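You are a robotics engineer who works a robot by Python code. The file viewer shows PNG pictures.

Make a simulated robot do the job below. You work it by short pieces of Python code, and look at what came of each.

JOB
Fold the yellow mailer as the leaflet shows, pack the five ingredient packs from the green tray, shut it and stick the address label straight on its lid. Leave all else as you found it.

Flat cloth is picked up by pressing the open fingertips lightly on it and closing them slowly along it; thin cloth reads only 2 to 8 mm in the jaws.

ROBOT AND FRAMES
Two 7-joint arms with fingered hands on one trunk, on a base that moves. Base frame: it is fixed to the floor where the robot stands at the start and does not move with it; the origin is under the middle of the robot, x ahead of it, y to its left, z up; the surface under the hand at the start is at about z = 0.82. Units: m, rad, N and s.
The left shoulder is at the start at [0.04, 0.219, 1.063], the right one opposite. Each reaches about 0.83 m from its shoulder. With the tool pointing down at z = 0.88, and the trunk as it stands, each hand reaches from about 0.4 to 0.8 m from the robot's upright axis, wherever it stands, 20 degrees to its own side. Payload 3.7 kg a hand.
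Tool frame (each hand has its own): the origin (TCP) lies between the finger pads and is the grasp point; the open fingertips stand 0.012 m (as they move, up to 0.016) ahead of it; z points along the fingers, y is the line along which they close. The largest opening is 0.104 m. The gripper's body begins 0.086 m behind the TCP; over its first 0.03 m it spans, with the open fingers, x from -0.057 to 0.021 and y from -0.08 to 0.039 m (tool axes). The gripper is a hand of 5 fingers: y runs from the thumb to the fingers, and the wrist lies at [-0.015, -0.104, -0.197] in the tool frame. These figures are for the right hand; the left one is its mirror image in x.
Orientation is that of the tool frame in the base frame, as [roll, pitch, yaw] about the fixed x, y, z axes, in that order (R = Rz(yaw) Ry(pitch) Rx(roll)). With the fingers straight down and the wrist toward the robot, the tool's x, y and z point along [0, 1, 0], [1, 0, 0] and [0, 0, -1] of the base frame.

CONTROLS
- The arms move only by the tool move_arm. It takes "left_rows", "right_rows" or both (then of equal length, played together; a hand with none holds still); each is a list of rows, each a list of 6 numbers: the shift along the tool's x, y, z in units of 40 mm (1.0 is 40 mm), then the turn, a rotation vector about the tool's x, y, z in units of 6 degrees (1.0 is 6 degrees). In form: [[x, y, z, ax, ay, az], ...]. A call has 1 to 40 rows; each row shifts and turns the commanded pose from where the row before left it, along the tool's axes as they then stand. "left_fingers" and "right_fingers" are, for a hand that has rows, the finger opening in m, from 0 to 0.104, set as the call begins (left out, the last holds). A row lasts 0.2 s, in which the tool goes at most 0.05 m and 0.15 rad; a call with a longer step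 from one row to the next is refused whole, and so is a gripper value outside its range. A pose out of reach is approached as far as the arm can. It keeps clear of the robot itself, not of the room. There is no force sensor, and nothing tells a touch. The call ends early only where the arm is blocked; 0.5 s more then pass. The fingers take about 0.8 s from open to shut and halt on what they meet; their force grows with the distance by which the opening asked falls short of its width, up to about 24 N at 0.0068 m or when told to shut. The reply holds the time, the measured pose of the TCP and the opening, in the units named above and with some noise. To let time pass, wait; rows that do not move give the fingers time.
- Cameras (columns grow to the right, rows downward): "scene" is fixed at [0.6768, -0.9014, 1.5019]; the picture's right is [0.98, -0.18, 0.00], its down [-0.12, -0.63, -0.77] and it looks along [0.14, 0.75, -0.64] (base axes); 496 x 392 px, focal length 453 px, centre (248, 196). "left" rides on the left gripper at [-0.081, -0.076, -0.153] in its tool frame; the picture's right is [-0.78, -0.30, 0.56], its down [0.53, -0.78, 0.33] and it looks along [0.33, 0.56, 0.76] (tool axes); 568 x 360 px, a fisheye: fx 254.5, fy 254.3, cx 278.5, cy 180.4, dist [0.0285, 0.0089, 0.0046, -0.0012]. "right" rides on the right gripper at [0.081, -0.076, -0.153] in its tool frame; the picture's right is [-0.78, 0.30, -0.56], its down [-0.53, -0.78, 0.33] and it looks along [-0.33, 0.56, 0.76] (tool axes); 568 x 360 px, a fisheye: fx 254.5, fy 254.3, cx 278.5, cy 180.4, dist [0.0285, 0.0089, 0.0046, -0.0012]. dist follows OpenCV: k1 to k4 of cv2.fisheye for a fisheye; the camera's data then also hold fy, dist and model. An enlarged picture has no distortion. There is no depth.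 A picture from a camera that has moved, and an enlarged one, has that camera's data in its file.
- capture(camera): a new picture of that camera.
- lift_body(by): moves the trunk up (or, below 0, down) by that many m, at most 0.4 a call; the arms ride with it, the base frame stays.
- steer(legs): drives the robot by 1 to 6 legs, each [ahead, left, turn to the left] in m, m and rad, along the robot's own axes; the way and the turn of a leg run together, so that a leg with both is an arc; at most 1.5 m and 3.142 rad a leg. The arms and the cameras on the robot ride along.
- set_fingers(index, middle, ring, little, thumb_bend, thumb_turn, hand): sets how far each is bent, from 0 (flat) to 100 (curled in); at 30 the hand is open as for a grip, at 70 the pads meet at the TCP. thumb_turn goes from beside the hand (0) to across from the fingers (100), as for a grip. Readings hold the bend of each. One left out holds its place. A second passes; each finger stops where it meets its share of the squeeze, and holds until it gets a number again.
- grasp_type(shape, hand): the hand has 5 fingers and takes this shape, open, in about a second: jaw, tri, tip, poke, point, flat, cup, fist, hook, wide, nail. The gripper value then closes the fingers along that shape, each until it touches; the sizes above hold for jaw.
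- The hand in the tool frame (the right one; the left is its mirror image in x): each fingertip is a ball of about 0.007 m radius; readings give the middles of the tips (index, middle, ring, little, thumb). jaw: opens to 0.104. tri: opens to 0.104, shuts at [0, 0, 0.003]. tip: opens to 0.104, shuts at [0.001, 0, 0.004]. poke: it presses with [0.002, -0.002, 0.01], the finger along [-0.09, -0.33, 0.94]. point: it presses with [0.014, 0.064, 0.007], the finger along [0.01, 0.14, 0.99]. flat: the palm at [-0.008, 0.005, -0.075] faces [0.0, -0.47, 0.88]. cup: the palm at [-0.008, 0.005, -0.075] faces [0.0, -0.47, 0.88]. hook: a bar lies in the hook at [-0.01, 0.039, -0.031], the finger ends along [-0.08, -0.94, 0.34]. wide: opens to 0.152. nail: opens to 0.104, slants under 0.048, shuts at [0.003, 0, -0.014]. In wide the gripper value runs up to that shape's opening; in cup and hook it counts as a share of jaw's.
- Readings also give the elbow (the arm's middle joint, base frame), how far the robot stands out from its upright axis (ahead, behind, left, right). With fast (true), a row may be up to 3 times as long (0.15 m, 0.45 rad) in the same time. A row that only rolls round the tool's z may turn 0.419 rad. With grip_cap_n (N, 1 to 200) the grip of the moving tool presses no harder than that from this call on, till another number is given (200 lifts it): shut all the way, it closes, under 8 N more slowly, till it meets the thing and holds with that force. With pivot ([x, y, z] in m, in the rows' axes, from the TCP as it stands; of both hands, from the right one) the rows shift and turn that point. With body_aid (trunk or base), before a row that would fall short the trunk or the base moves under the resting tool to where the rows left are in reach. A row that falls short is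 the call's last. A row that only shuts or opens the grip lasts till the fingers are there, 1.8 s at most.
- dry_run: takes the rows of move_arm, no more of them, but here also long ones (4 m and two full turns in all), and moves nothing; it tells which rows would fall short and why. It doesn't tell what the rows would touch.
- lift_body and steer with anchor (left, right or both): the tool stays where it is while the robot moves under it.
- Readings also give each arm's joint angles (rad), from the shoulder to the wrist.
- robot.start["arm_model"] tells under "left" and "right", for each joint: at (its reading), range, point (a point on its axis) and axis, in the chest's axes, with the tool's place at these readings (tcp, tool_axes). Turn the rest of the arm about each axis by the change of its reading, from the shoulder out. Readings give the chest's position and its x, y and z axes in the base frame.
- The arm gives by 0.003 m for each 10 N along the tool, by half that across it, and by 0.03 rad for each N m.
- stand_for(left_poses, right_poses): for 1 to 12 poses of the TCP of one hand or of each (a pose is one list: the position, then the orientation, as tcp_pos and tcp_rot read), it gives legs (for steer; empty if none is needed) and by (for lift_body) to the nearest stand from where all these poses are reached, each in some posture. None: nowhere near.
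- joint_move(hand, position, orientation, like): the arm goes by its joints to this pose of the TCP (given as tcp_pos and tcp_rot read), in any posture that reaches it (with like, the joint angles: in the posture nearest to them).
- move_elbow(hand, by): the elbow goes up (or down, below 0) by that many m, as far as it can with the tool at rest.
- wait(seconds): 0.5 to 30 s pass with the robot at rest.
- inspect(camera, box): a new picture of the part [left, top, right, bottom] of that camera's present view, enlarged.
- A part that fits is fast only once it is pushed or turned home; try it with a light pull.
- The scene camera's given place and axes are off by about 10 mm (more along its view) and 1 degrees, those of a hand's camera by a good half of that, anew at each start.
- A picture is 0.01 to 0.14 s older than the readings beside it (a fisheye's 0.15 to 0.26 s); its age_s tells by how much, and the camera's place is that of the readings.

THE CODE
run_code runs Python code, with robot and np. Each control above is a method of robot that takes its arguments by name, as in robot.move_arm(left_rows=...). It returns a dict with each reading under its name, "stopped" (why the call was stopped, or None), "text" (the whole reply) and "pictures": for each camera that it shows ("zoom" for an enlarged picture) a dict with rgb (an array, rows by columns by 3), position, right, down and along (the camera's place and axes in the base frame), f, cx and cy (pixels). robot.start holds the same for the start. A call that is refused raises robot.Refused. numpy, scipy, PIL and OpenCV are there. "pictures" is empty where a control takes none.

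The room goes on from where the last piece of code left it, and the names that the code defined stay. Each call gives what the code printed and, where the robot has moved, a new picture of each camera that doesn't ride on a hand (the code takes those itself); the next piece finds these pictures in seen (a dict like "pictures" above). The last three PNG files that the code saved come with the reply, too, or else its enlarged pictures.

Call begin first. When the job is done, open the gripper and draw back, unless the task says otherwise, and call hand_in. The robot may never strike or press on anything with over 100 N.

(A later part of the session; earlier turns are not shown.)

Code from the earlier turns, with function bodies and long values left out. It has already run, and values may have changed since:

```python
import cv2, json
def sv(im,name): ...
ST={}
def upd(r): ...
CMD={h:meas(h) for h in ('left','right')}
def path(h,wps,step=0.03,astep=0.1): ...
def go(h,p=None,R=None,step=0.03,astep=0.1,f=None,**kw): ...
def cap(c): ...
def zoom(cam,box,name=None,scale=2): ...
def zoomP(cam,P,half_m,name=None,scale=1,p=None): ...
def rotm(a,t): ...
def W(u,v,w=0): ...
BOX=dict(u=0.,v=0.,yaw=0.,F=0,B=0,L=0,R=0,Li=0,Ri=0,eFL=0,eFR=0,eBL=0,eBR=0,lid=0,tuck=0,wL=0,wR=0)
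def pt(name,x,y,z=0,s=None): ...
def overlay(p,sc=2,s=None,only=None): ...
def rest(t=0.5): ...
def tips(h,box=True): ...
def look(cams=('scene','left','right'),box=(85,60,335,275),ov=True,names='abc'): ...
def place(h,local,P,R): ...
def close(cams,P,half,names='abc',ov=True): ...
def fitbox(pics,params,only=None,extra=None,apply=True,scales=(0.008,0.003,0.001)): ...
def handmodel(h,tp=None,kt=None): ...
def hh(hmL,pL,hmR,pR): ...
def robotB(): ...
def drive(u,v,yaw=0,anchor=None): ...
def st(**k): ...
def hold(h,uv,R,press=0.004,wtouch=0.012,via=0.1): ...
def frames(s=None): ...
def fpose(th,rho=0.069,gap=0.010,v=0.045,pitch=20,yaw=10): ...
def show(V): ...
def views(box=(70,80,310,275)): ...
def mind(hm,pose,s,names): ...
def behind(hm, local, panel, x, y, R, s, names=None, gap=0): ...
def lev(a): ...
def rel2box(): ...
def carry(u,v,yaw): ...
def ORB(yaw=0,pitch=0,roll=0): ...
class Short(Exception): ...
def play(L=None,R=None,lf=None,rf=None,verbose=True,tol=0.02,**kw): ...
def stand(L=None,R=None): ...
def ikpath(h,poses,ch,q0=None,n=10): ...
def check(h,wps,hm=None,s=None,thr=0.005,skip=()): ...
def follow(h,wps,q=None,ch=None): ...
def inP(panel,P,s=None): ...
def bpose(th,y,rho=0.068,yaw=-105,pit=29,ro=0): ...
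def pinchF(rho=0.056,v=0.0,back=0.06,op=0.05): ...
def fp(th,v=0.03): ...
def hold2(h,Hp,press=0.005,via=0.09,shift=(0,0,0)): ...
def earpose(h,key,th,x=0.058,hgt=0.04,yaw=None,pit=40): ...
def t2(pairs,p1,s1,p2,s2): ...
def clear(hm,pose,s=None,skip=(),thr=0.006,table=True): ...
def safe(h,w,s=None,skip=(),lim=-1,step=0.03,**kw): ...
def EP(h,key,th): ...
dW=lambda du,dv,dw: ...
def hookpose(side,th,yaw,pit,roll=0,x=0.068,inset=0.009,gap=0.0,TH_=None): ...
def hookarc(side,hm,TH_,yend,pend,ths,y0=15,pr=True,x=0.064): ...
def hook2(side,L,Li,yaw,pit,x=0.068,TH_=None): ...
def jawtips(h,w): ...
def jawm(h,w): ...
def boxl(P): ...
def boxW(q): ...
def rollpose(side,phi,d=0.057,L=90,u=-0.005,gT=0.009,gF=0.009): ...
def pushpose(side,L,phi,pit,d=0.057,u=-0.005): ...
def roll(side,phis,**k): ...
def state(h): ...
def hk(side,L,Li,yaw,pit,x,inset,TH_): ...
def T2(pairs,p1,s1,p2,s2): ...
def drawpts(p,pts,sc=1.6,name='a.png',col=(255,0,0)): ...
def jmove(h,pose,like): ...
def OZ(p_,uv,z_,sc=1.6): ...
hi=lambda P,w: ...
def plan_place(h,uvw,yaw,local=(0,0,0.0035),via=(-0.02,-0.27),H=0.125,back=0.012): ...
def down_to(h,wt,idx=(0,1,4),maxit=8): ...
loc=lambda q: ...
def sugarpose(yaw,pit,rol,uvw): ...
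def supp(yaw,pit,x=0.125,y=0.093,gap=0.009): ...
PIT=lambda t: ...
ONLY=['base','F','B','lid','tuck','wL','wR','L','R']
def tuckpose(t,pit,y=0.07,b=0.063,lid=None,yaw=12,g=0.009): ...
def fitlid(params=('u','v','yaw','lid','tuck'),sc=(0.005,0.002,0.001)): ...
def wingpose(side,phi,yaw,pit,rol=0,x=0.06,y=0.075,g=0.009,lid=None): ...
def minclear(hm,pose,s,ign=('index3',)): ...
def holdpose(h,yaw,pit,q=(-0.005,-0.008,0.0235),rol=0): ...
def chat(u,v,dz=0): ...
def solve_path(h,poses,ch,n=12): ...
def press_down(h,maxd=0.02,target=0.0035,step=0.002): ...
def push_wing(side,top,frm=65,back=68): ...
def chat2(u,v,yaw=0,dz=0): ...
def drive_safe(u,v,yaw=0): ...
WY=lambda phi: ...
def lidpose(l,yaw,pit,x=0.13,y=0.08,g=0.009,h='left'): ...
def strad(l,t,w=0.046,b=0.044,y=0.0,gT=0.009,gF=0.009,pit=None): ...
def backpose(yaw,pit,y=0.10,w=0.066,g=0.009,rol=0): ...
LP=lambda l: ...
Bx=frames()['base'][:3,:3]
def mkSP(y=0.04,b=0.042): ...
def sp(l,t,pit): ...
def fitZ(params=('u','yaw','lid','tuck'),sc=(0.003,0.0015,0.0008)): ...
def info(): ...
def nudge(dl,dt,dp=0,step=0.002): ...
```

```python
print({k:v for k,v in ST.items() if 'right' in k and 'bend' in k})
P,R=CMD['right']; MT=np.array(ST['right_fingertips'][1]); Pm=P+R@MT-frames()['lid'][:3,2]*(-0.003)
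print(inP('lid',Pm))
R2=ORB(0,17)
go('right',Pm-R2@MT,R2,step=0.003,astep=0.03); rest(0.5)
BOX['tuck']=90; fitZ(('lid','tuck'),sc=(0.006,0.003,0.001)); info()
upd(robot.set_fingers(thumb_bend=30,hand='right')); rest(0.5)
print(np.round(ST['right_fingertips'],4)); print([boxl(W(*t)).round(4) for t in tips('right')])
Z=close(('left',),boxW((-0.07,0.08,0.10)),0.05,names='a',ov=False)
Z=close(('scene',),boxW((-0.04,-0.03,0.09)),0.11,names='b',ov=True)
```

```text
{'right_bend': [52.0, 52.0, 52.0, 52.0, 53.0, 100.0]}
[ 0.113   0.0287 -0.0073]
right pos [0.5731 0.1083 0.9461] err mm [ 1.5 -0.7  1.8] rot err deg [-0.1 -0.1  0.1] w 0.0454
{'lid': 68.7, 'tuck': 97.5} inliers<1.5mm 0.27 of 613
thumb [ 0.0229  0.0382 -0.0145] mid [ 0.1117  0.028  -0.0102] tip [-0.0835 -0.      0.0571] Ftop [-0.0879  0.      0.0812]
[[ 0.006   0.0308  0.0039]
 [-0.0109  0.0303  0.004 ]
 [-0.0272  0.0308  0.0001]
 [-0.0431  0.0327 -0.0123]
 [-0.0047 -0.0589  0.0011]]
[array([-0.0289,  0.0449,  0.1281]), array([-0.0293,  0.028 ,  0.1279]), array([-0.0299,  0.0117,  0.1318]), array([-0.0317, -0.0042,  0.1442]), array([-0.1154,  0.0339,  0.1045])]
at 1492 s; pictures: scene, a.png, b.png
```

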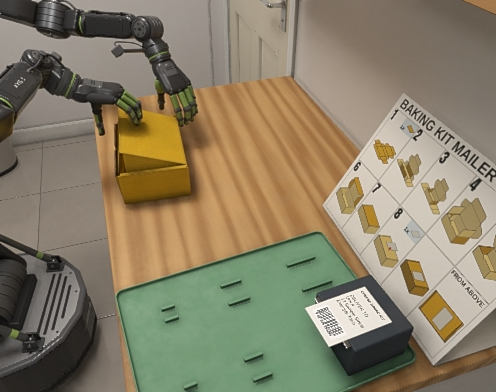

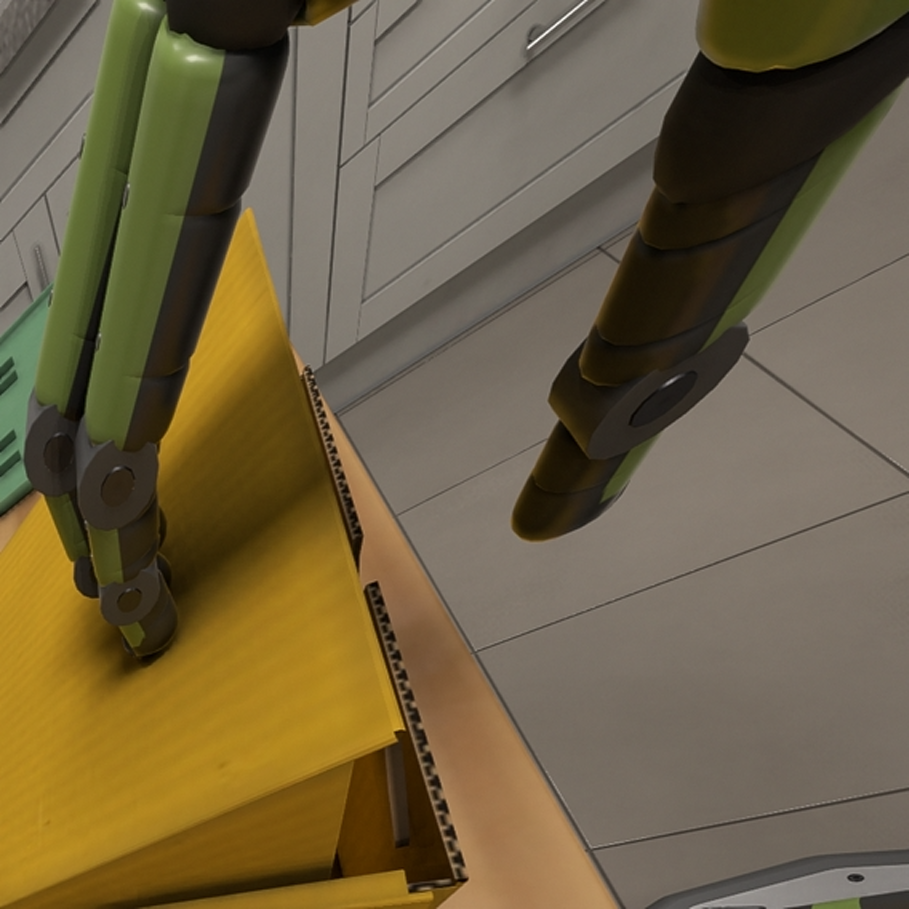

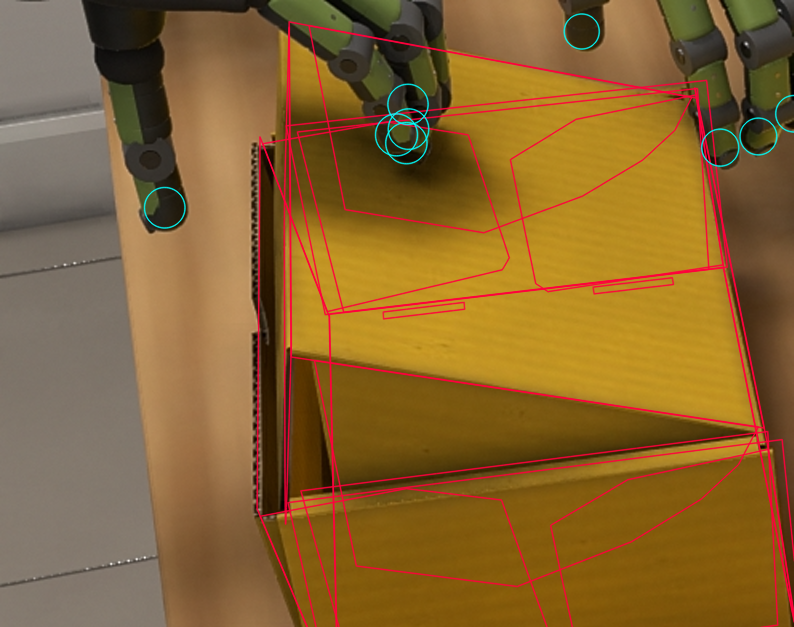

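```python
hmT=handmodel('right')
def lp(l,x=0.112,y=0.028,g=0.0085,pit=17): return place('right',MT,pt('lid',x,y,-g,st(lid=l)),ORB(0,pit))
print(clear(hmT,lp(90),st(lid=90,tuck=90),thr=0.012))
play(R=path('right',[lp(l) for l in (72,76,80)],step=0.003)); rest(0.5)
BOX.update(lid=80,tuck=93); fitZ(('u','yaw','lid'),sc=(0.003,0.001)); info()
Z=close(('scene',),boxW((-0.04,-0.03,0.09)),0.11,names='c',ov=False)
play(R=path('right',[lp(l) for l in (84,87,89)],step=0.002)); rest(0.5)
BOX.update(lid=89,tuck=90); info(); state('right')
Z=close(('left',),boxW((-0.05,0.08,0.085)),0.06,names='a',ov=False)
Z=close(('scene',),boxW((-0.02,-0.03,0.08)),0.12,names='b',ov=False)
```

```text
{'middle3-lid': -0.3, 'middle2-lid': 11.9, 'index3-lid': -0.0, 'ring3-lid': 3.6}
right pos [0.5662 0.1088 0.9235] err mm [0.2 0.6 0.1] rot err deg [-0.1 -0.1  0.1] w 0.074
{'u': -0.0198, 'yaw': -5.3, 'lid': 80.7} inliers<1.5mm 0.30 of 492
thumb [ 0.0217  0.0341 -0.0487] mid [ 0.1151  0.0283 -0.0095] tip [-0.0809  0.      0.0254] Ftop [-0.0879 -0.      0.0812]
right pos [0.567  0.1084 0.9071] err mm [ 0.  -0.1  1.2] rot err deg [-0.1  0.   0.2] w 0.074
thumb [ 0.0115  0.0335 -0.0485] mid [ 0.1131  0.0287 -0.011 ] tip [-0.0751  0.      0.0036] Ftop [-0.0879 -0.      0.0812]
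w 0.0740 err [ 0.  -0.3  1.1] thumb [-0.125   0.0335  0.0659] mid [-0.0401  0.0287  0.0904]
at 1498 s; pictures: scene, c.png, a.png, b.png
```

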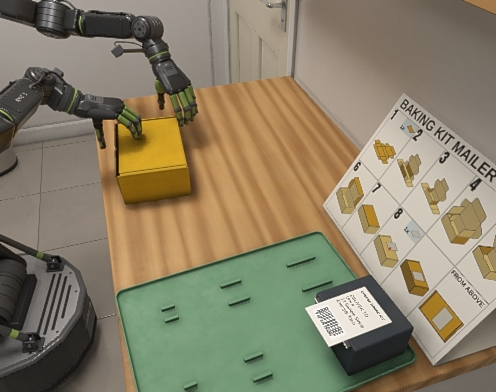

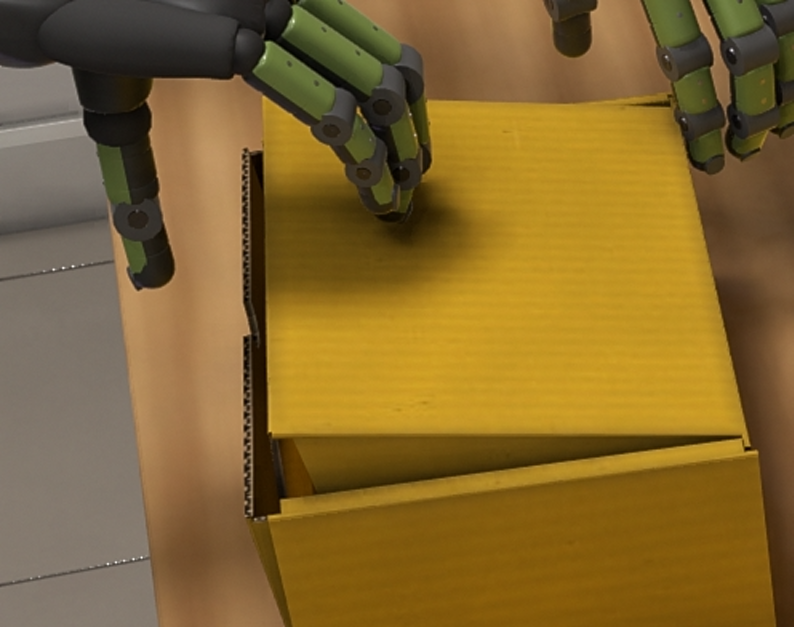

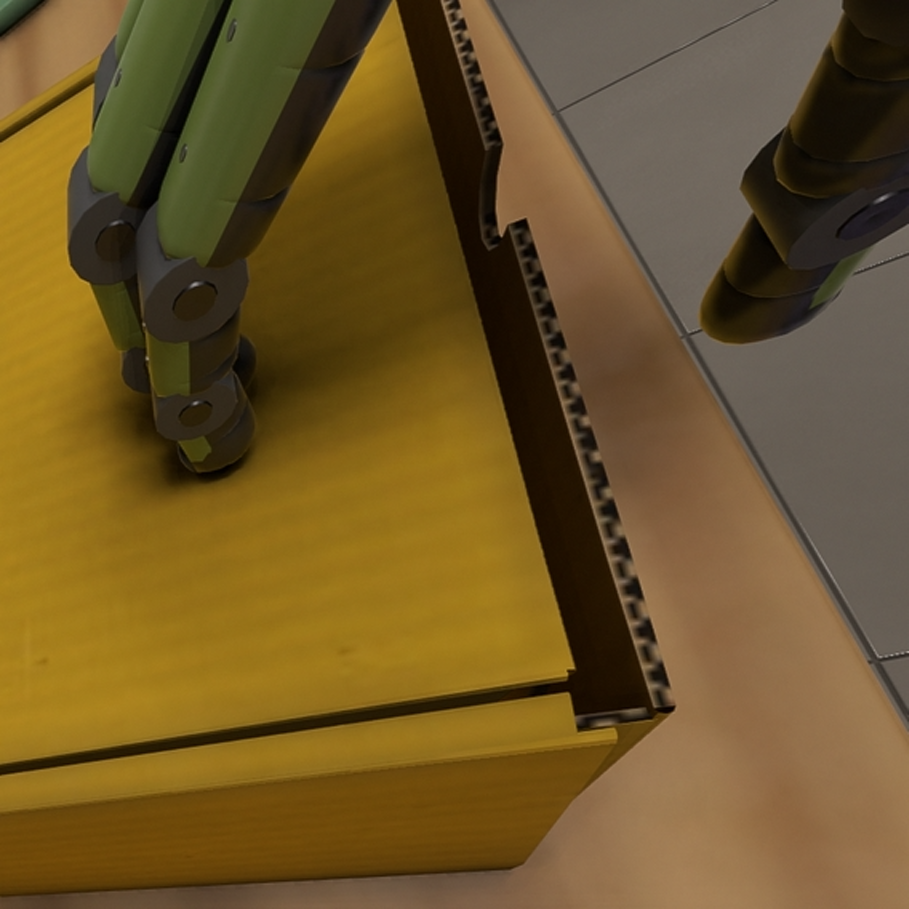

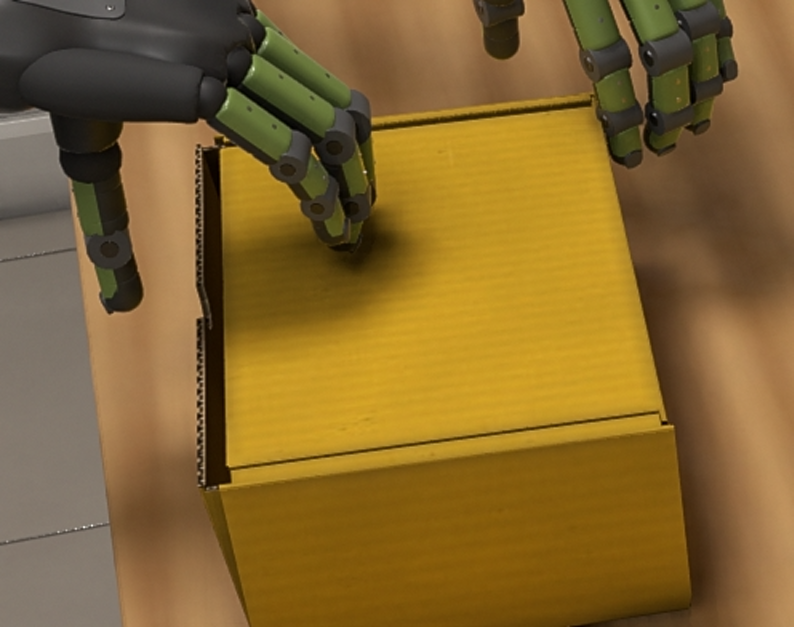

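```python
for k in range(3):
    go('right',CMD['right'][0]-[0,0,0.0015],verbose=False); rest(0.5); state('right')
Z=close(('left',),boxW((-0.05,0.08,0.085)),0.06,names='c',ov=False)
rest(5)
go('right',CMD['right'][0]+[0,0,0.012],step=0.001,verbose=False); go('right',CMD['right'][0]+[0,0,0.02],step=0.004,verbose=False); rest(3)
Z=close(('left',),boxW((-0.05,0.08,0.085)),0.06,names='a',ov=False)
Z=close(('scene',),boxW((-0.02,-0.03,0.08)),0.12,names='b',ov=False)
```

```text
w 0.0740 err [ 0.8 -0.6 -0. ] thumb [-0.1242  0.0332  0.0633] mid [-0.0393  0.0284  0.0878]
w 0.0740 err [ 2.4 -0.9  0.9] thumb [-0.1226  0.0328  0.0627] mid [-0.0388  0.0273  0.0861]
w 0.0740 err [ 2.3 -0.8  2.3] thumb [-0.1226  0.0331  0.0625] mid [-0.0388  0.0269  0.086 ]
at 1513 s; pictures: scene, c.png, a.png, b.png
```

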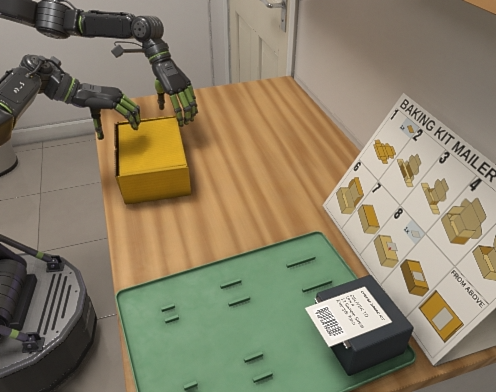

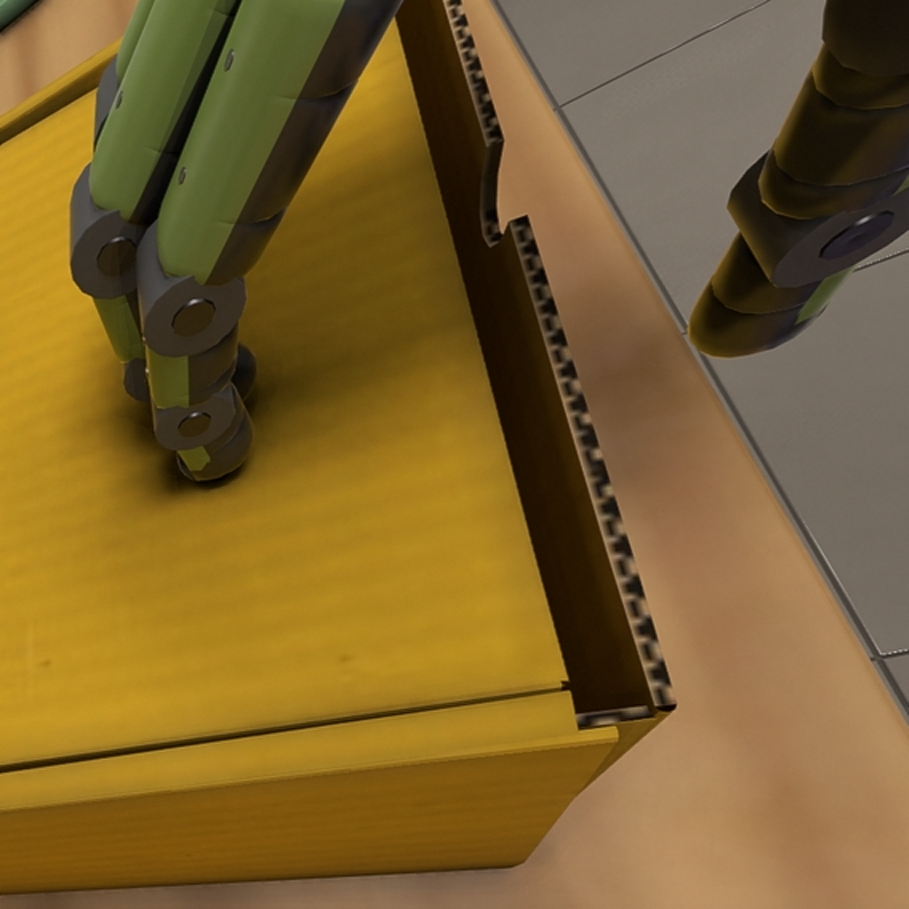

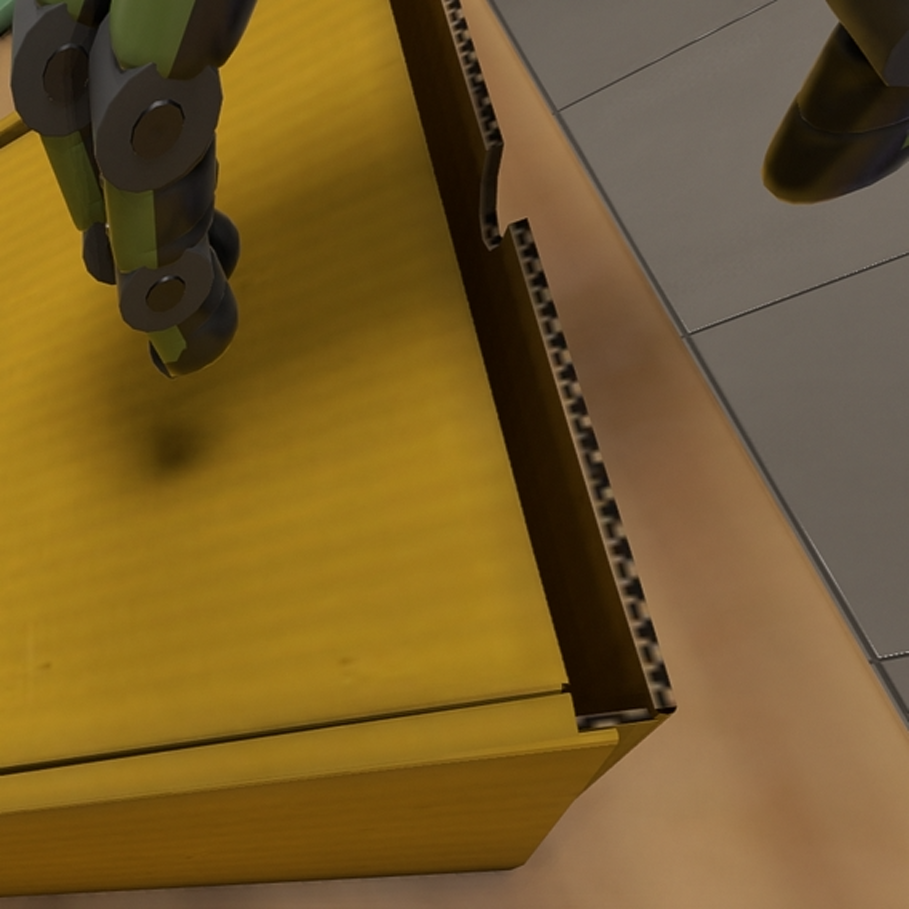

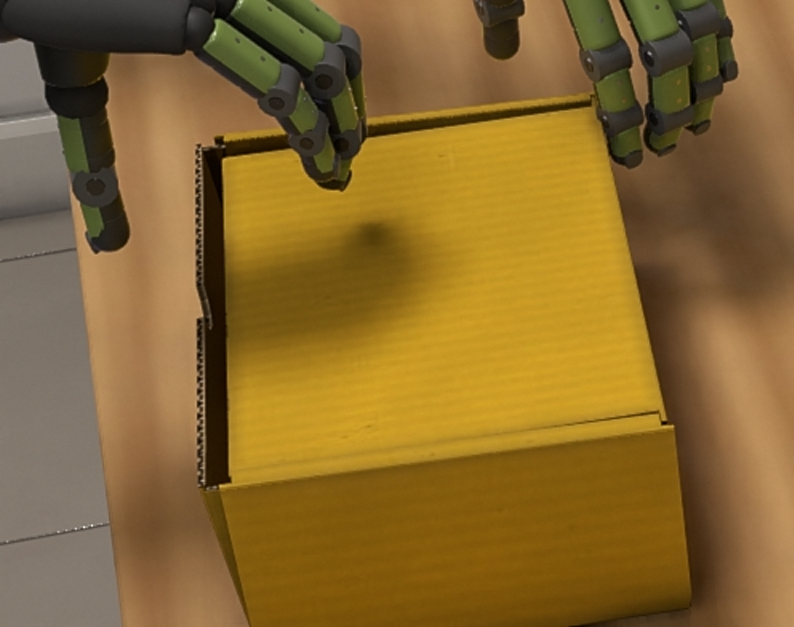

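```python
BOX.update(lid=89.3,tuck=89,u=-0.0225); ONLY=['base','F','B','lid','L','R']
fitZ(('u','v','yaw','F'),sc=(0.003,0.0015,0.001))
TH=np.array(ST['right_fingertips'][4])
def tp(u,w=0.071,y=0.06): return place('right',TH,boxW((u,y,w)),ORB(0,19))
print(clear(hmT,tp(-0.084),st(F=90),thr=0.012))
safe('right',[tp(-0.112,0.08),tp(-0.10)],step=0.01)
for u in (-0.094,-0.090,-0.087,-0.085):
    go('right',*tp(u),step=0.002,verbose=False); rest(0.5); state('right')
Z=close(('left',),boxW((-0.05,0.08,0.085)),0.06,names='a',ov=False)
Z=close(('scene',),boxW((-0.02,-0.03,0.08)),0.12,names='b',ov=False)
```

```text
{'u': -0.0266, 'v': 0.0391, 'yaw': -4.8, 'F': 91.4} inliers<1.5mm 0.56 of 361
{'thumb2-F': 1.6, 'thumb3-F': -2.5, 'middle3-lid': 8.4, 'thumb2-lid': 4.5, 'index3-lid': 8.6, 'thumb3-lid': -0.8, 'thumb2-tuck': 4.8, 'thumb3-tuck': -2.7}
right pos [0.5835 0.1361 0.9162] err mm [ 0.3 -0.1  2.2] rot err deg [ 0.1  0.2 -0.1] w 0.0741
w 0.0718 err [1.3 0.9 0.1] thumb [-0.0899  0.0607  0.0715] mid [-0.008   0.0539  0.0972]
w 0.0732 err [ 1.4 -0.5  0.9] thumb [-0.0867  0.057   0.0731] mid [-0.0039  0.0525  0.098 ]
w 0.0744 err [ 1.   1.  -0.4] thumb [-0.0862  0.0606  0.07  ] mid [-0.0013  0.054   0.0967]
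w 0.0728 err [0.7 0.3 0.6] thumb [-0.0829  0.058   0.0725] mid [0.0004 0.0534 0.0977]
at 1520 s; pictures: scene, a.png, b.png
```

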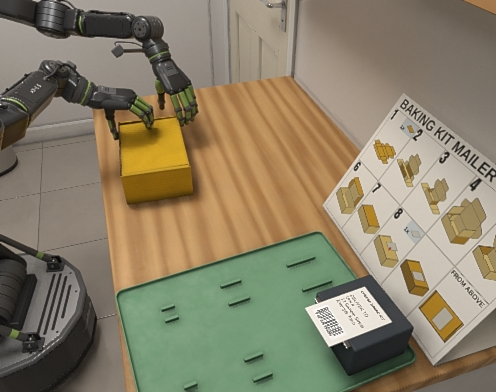

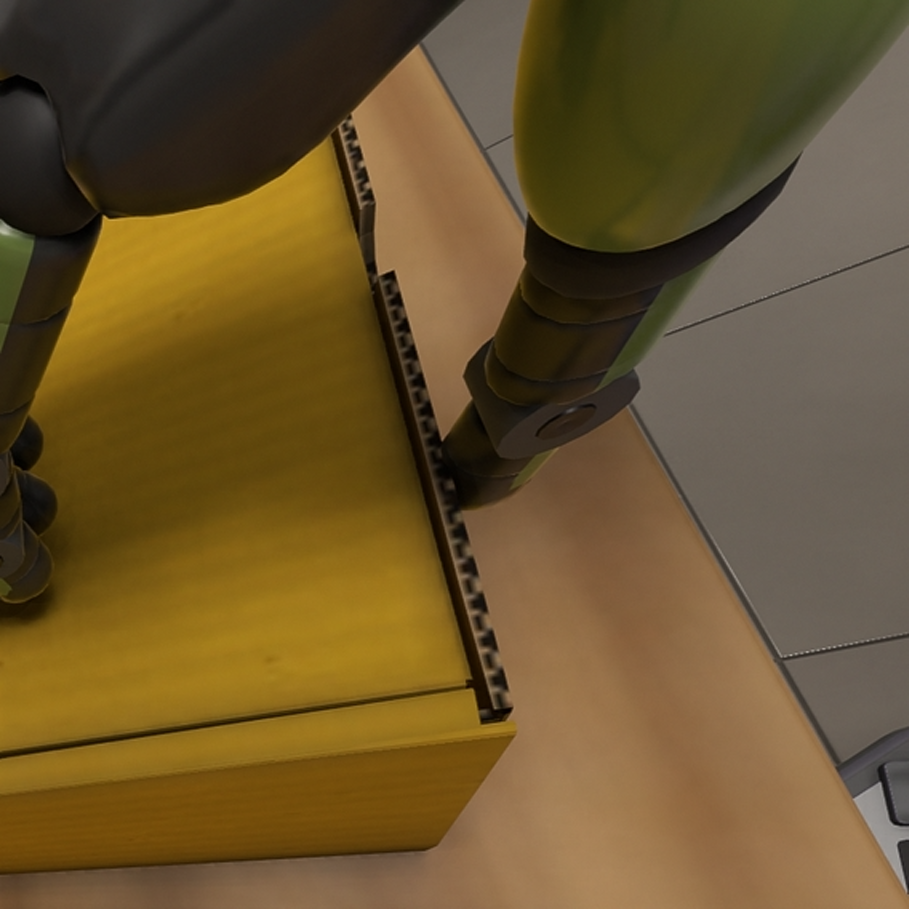

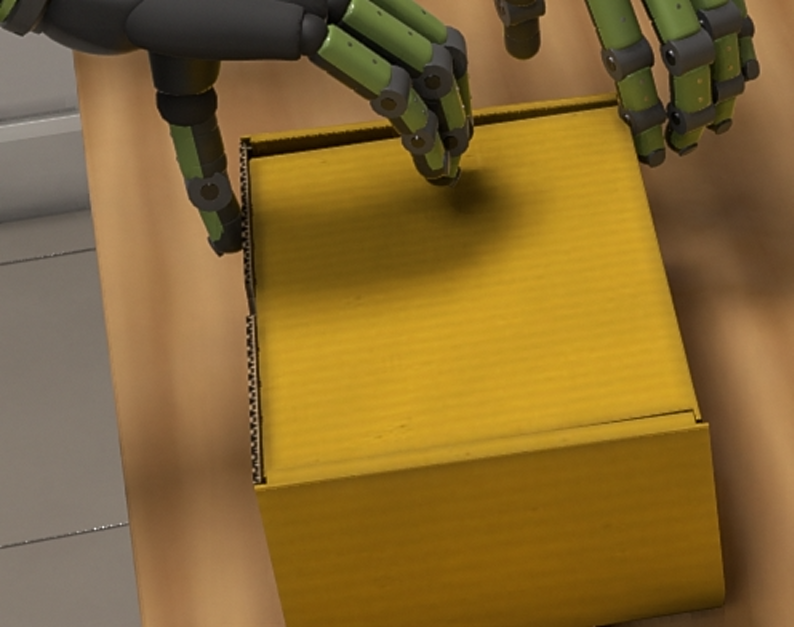

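```python
for u in (-0.0835,-0.082):
    go('right',*tp(u),step=0.002,verbose=False); rest(0.5); state('right'); state('left')
Z=close(('left',),boxW((-0.05,0.08,0.085)),0.06,names='c',ov=False)
rest(10)
go('right',*tp(-0.100),step=0.001,verbose=False); go('right',*tp(-0.11,0.08),step=0.005,verbose=False); rest(3)
Z=close(('left',),boxW((-0.05,0.08,0.085)),0.06,names='a',ov=False)
Z=close(('scene',),boxW((-0.02,-0.03,0.08)),0.12,names='b',ov=False)
```

```text
w 0.0748 err [ 0.6 -0.1  0.5] thumb [-0.0834  0.0572  0.0726] mid [0.0018 0.0529 0.0976]
w 0.0922 err [ 1.8 -1.9  1.1] thumb [0.0401 0.1891 0.0711] mid [0.0993 0.1005 0.0662]
w 0.0759 err [-1.  -0.1  1.1] thumb [-0.0849  0.0565  0.073 ] mid [0.0017 0.0531 0.0982]
w 0.0916 err [ 1.5 -0.9  0.9] thumb [0.0398 0.1902 0.0709] mid [0.099  0.1015 0.066 ]
at 1540 s; pictures: scene, c.png, a.png, b.png
```

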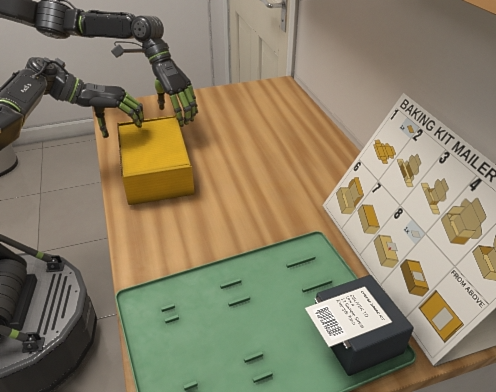

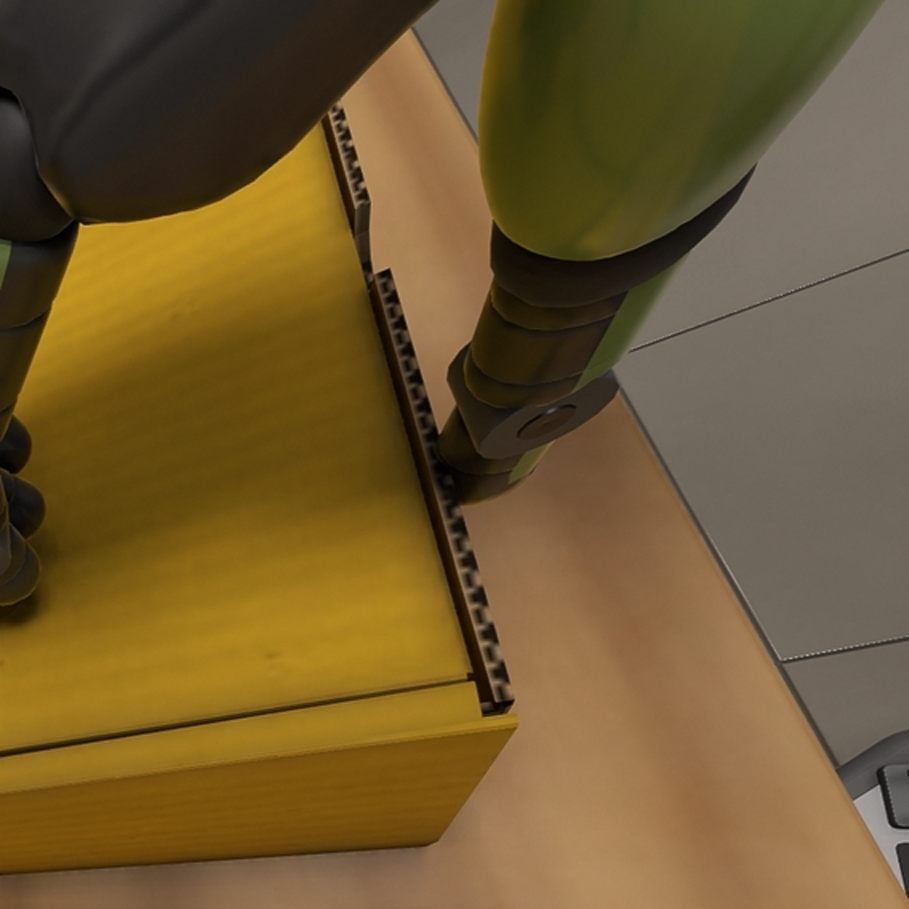

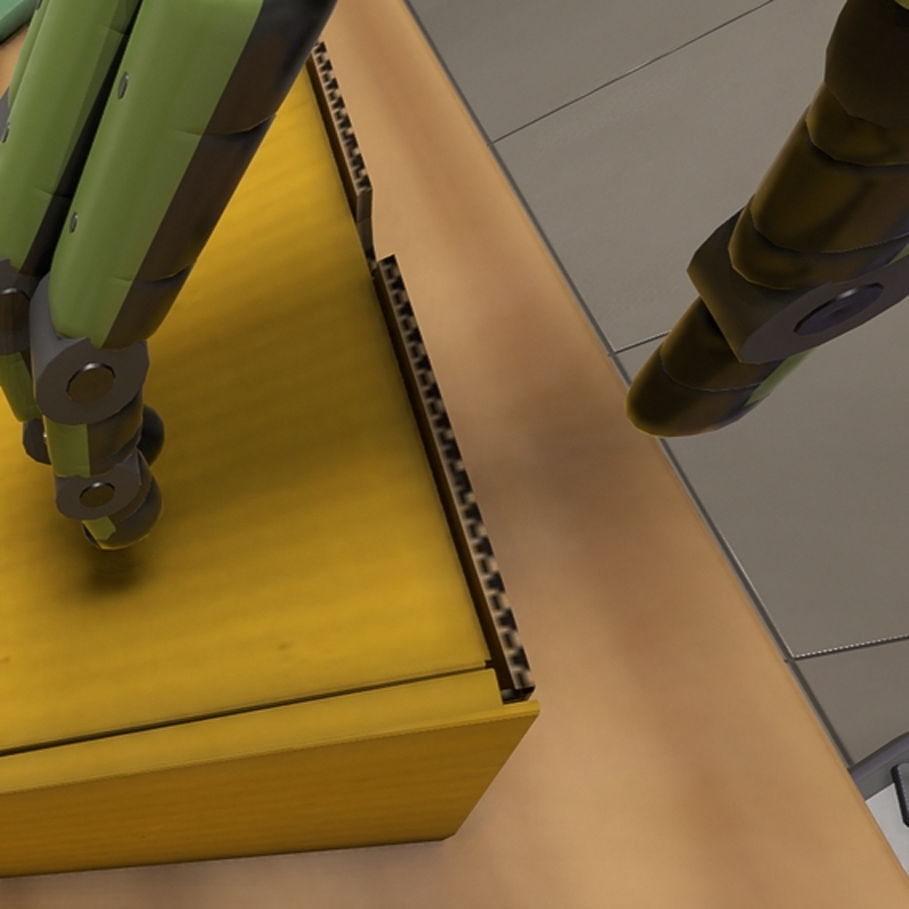

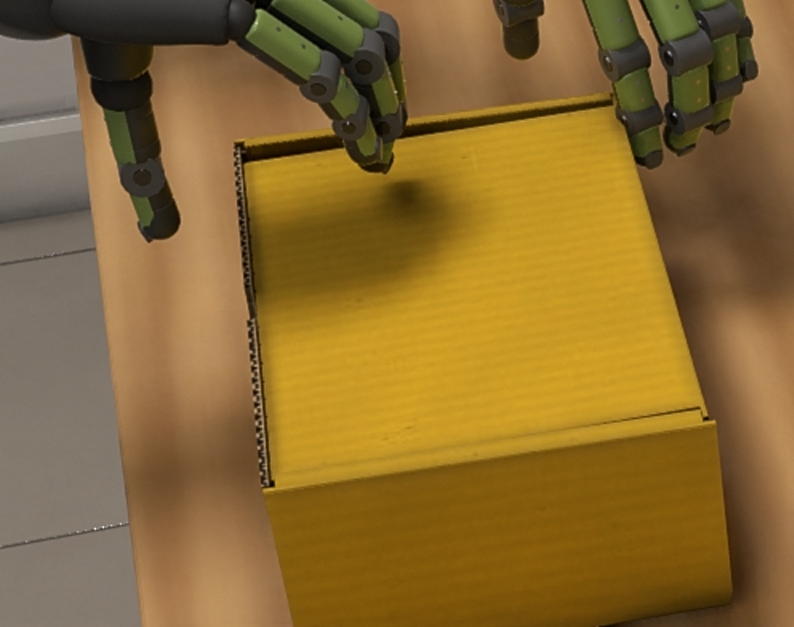

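```python
BOX.update(F=90)
pL,RL=CMD['left']; pR,RR=CMD['right']
go('left',pL+Bx[:,0]*0.012,step=0.004,verbose=False)
go('left',pL+Bx[:,0]*0.012+[0,0,0.06],step=0.015,verbose=False)
safe('left',[(pL+dW(-0.08,0.12,0.12),ORB(-45,10))])
safe('right',[(pR+dW(-0.02,0,0.04),RR),(pR+dW(-0.03,-0.05,0.10),RR)])
rest(0.5)
pics=[cap('left'),cap('scene'),cap('right'),zoomP('scene',boxW((0,0,0.05)),0.16)]
fitbox(pics,['u','v','yaw','lid'],only=ONLY,scales=(0.005,0.002,0.001))
sv(overlay(pics[3],1.6),'a.png')
z=zoom('scene',(295,255,425,385),'b.png')
z2=zoom('scene',(350,215,496,365),'c.png')
```

```text
left pos [0.5959 0.3278 1.017 ] err mm [-0.7 -0.9  2.9] rot err deg [-0.1 -0.  -0.2] w 0.0919
right pos [0.552  0.0821 1.0242] err mm [ 3.1 -0.8  1.2] rot err deg [ 0.1 -0.1 -0.1] w 0.0746
{'u': -0.0218, 'v': 0.0296, 'yaw': -3.3, 'lid': 89.3} inliers<1.5mm 0.42 of 348
at 1546 s; pictures: scene, a.png, b.png, c.png
```

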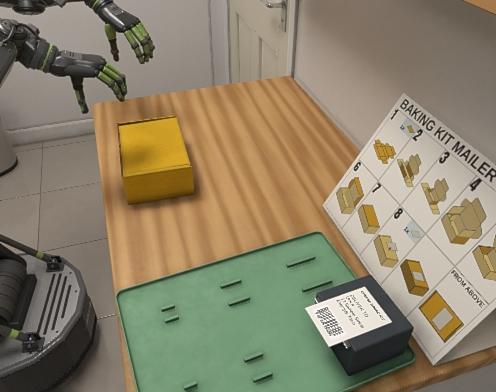

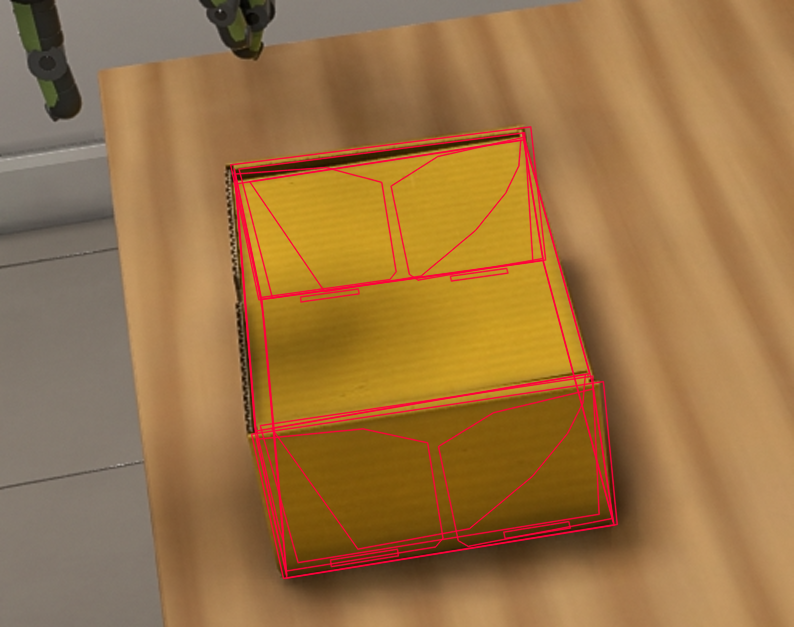

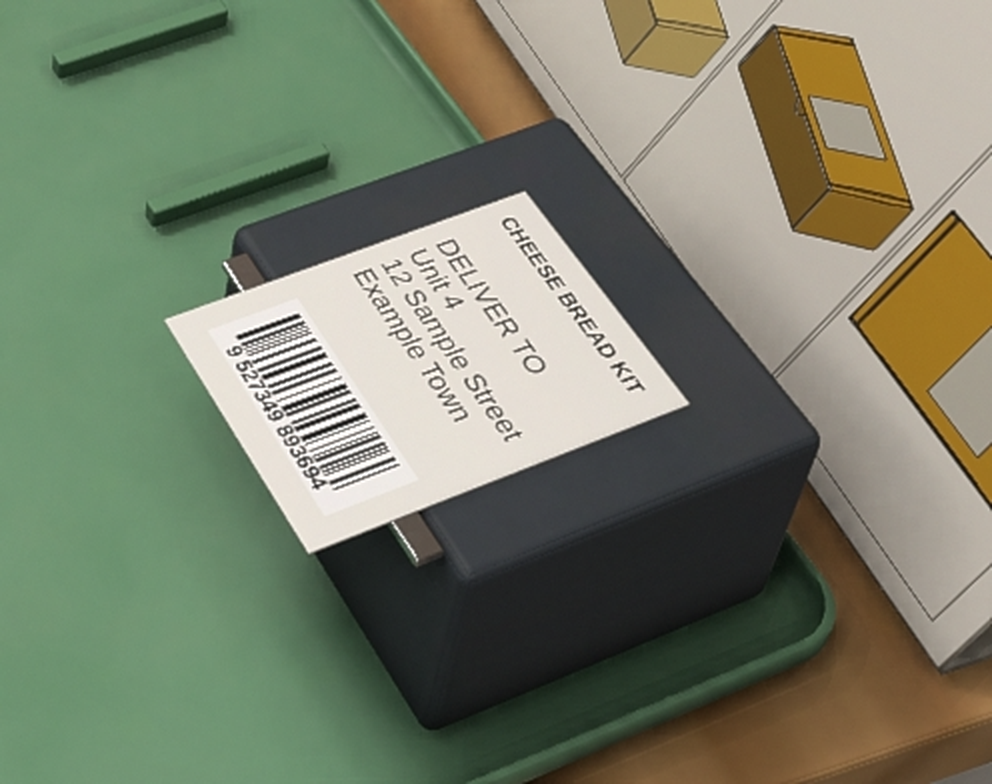

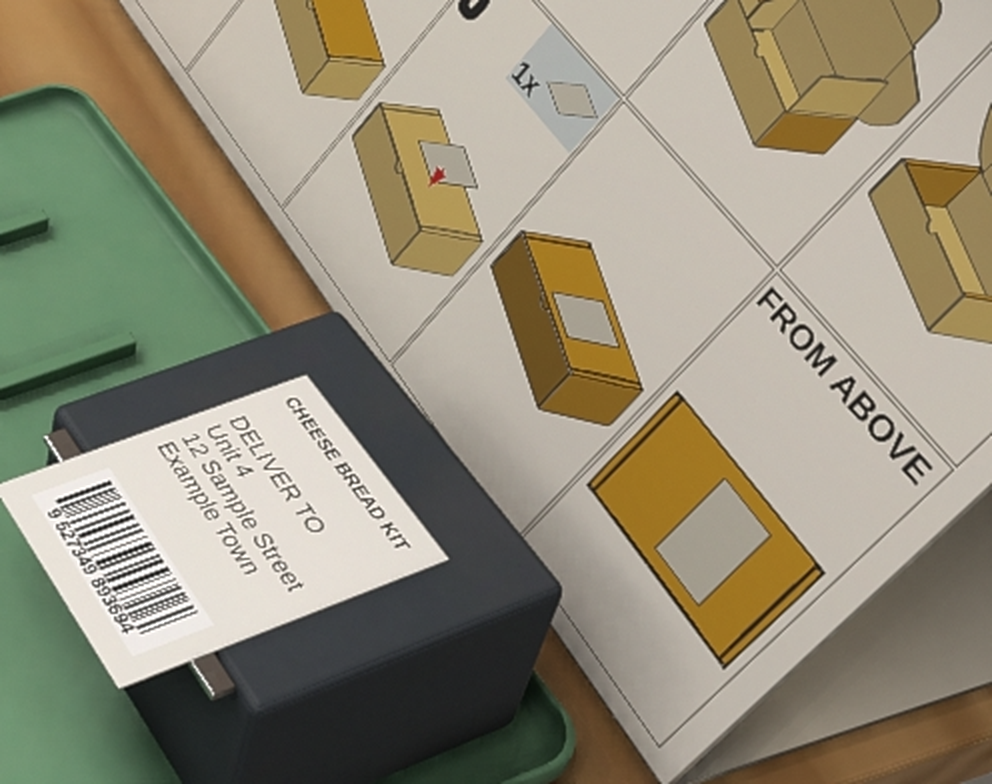

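```python
z3=zoom('scene',(428,283,484,319),'a.png',scale=2); print(z3['rgb'].shape)
src=np.float32([(678,393),(824,572),(724,666),(588,486)])/2
dst=np.float32([(100,100),(100+243*3,100),(100+243*3,100+157*3),(100,100+157*3)])
Hm=cv2.getPerspectiveTransform(src,dst)
im=cv2.warpPerspective(z2['rgb'],Hm,(930,680),flags=cv2.INTER_CUBIC); sv(im,'b.png')
L=cv2.perspectiveTransform((np.float32([(725,479),(770,535),(700,605),(655,548)])/2)[None],Hm)[0]
print((L-[100+243*1.5,100+157*1.5])/3)
```

```text
(392, 496, 3)
[[-18.1633 -57.6656]
 [ 56.9327 -57.483 ]
 [ 58.7717  57.36  ]
 [-18.6224  58.8098]]
at 1546 s; pictures: a.png, b.png
```

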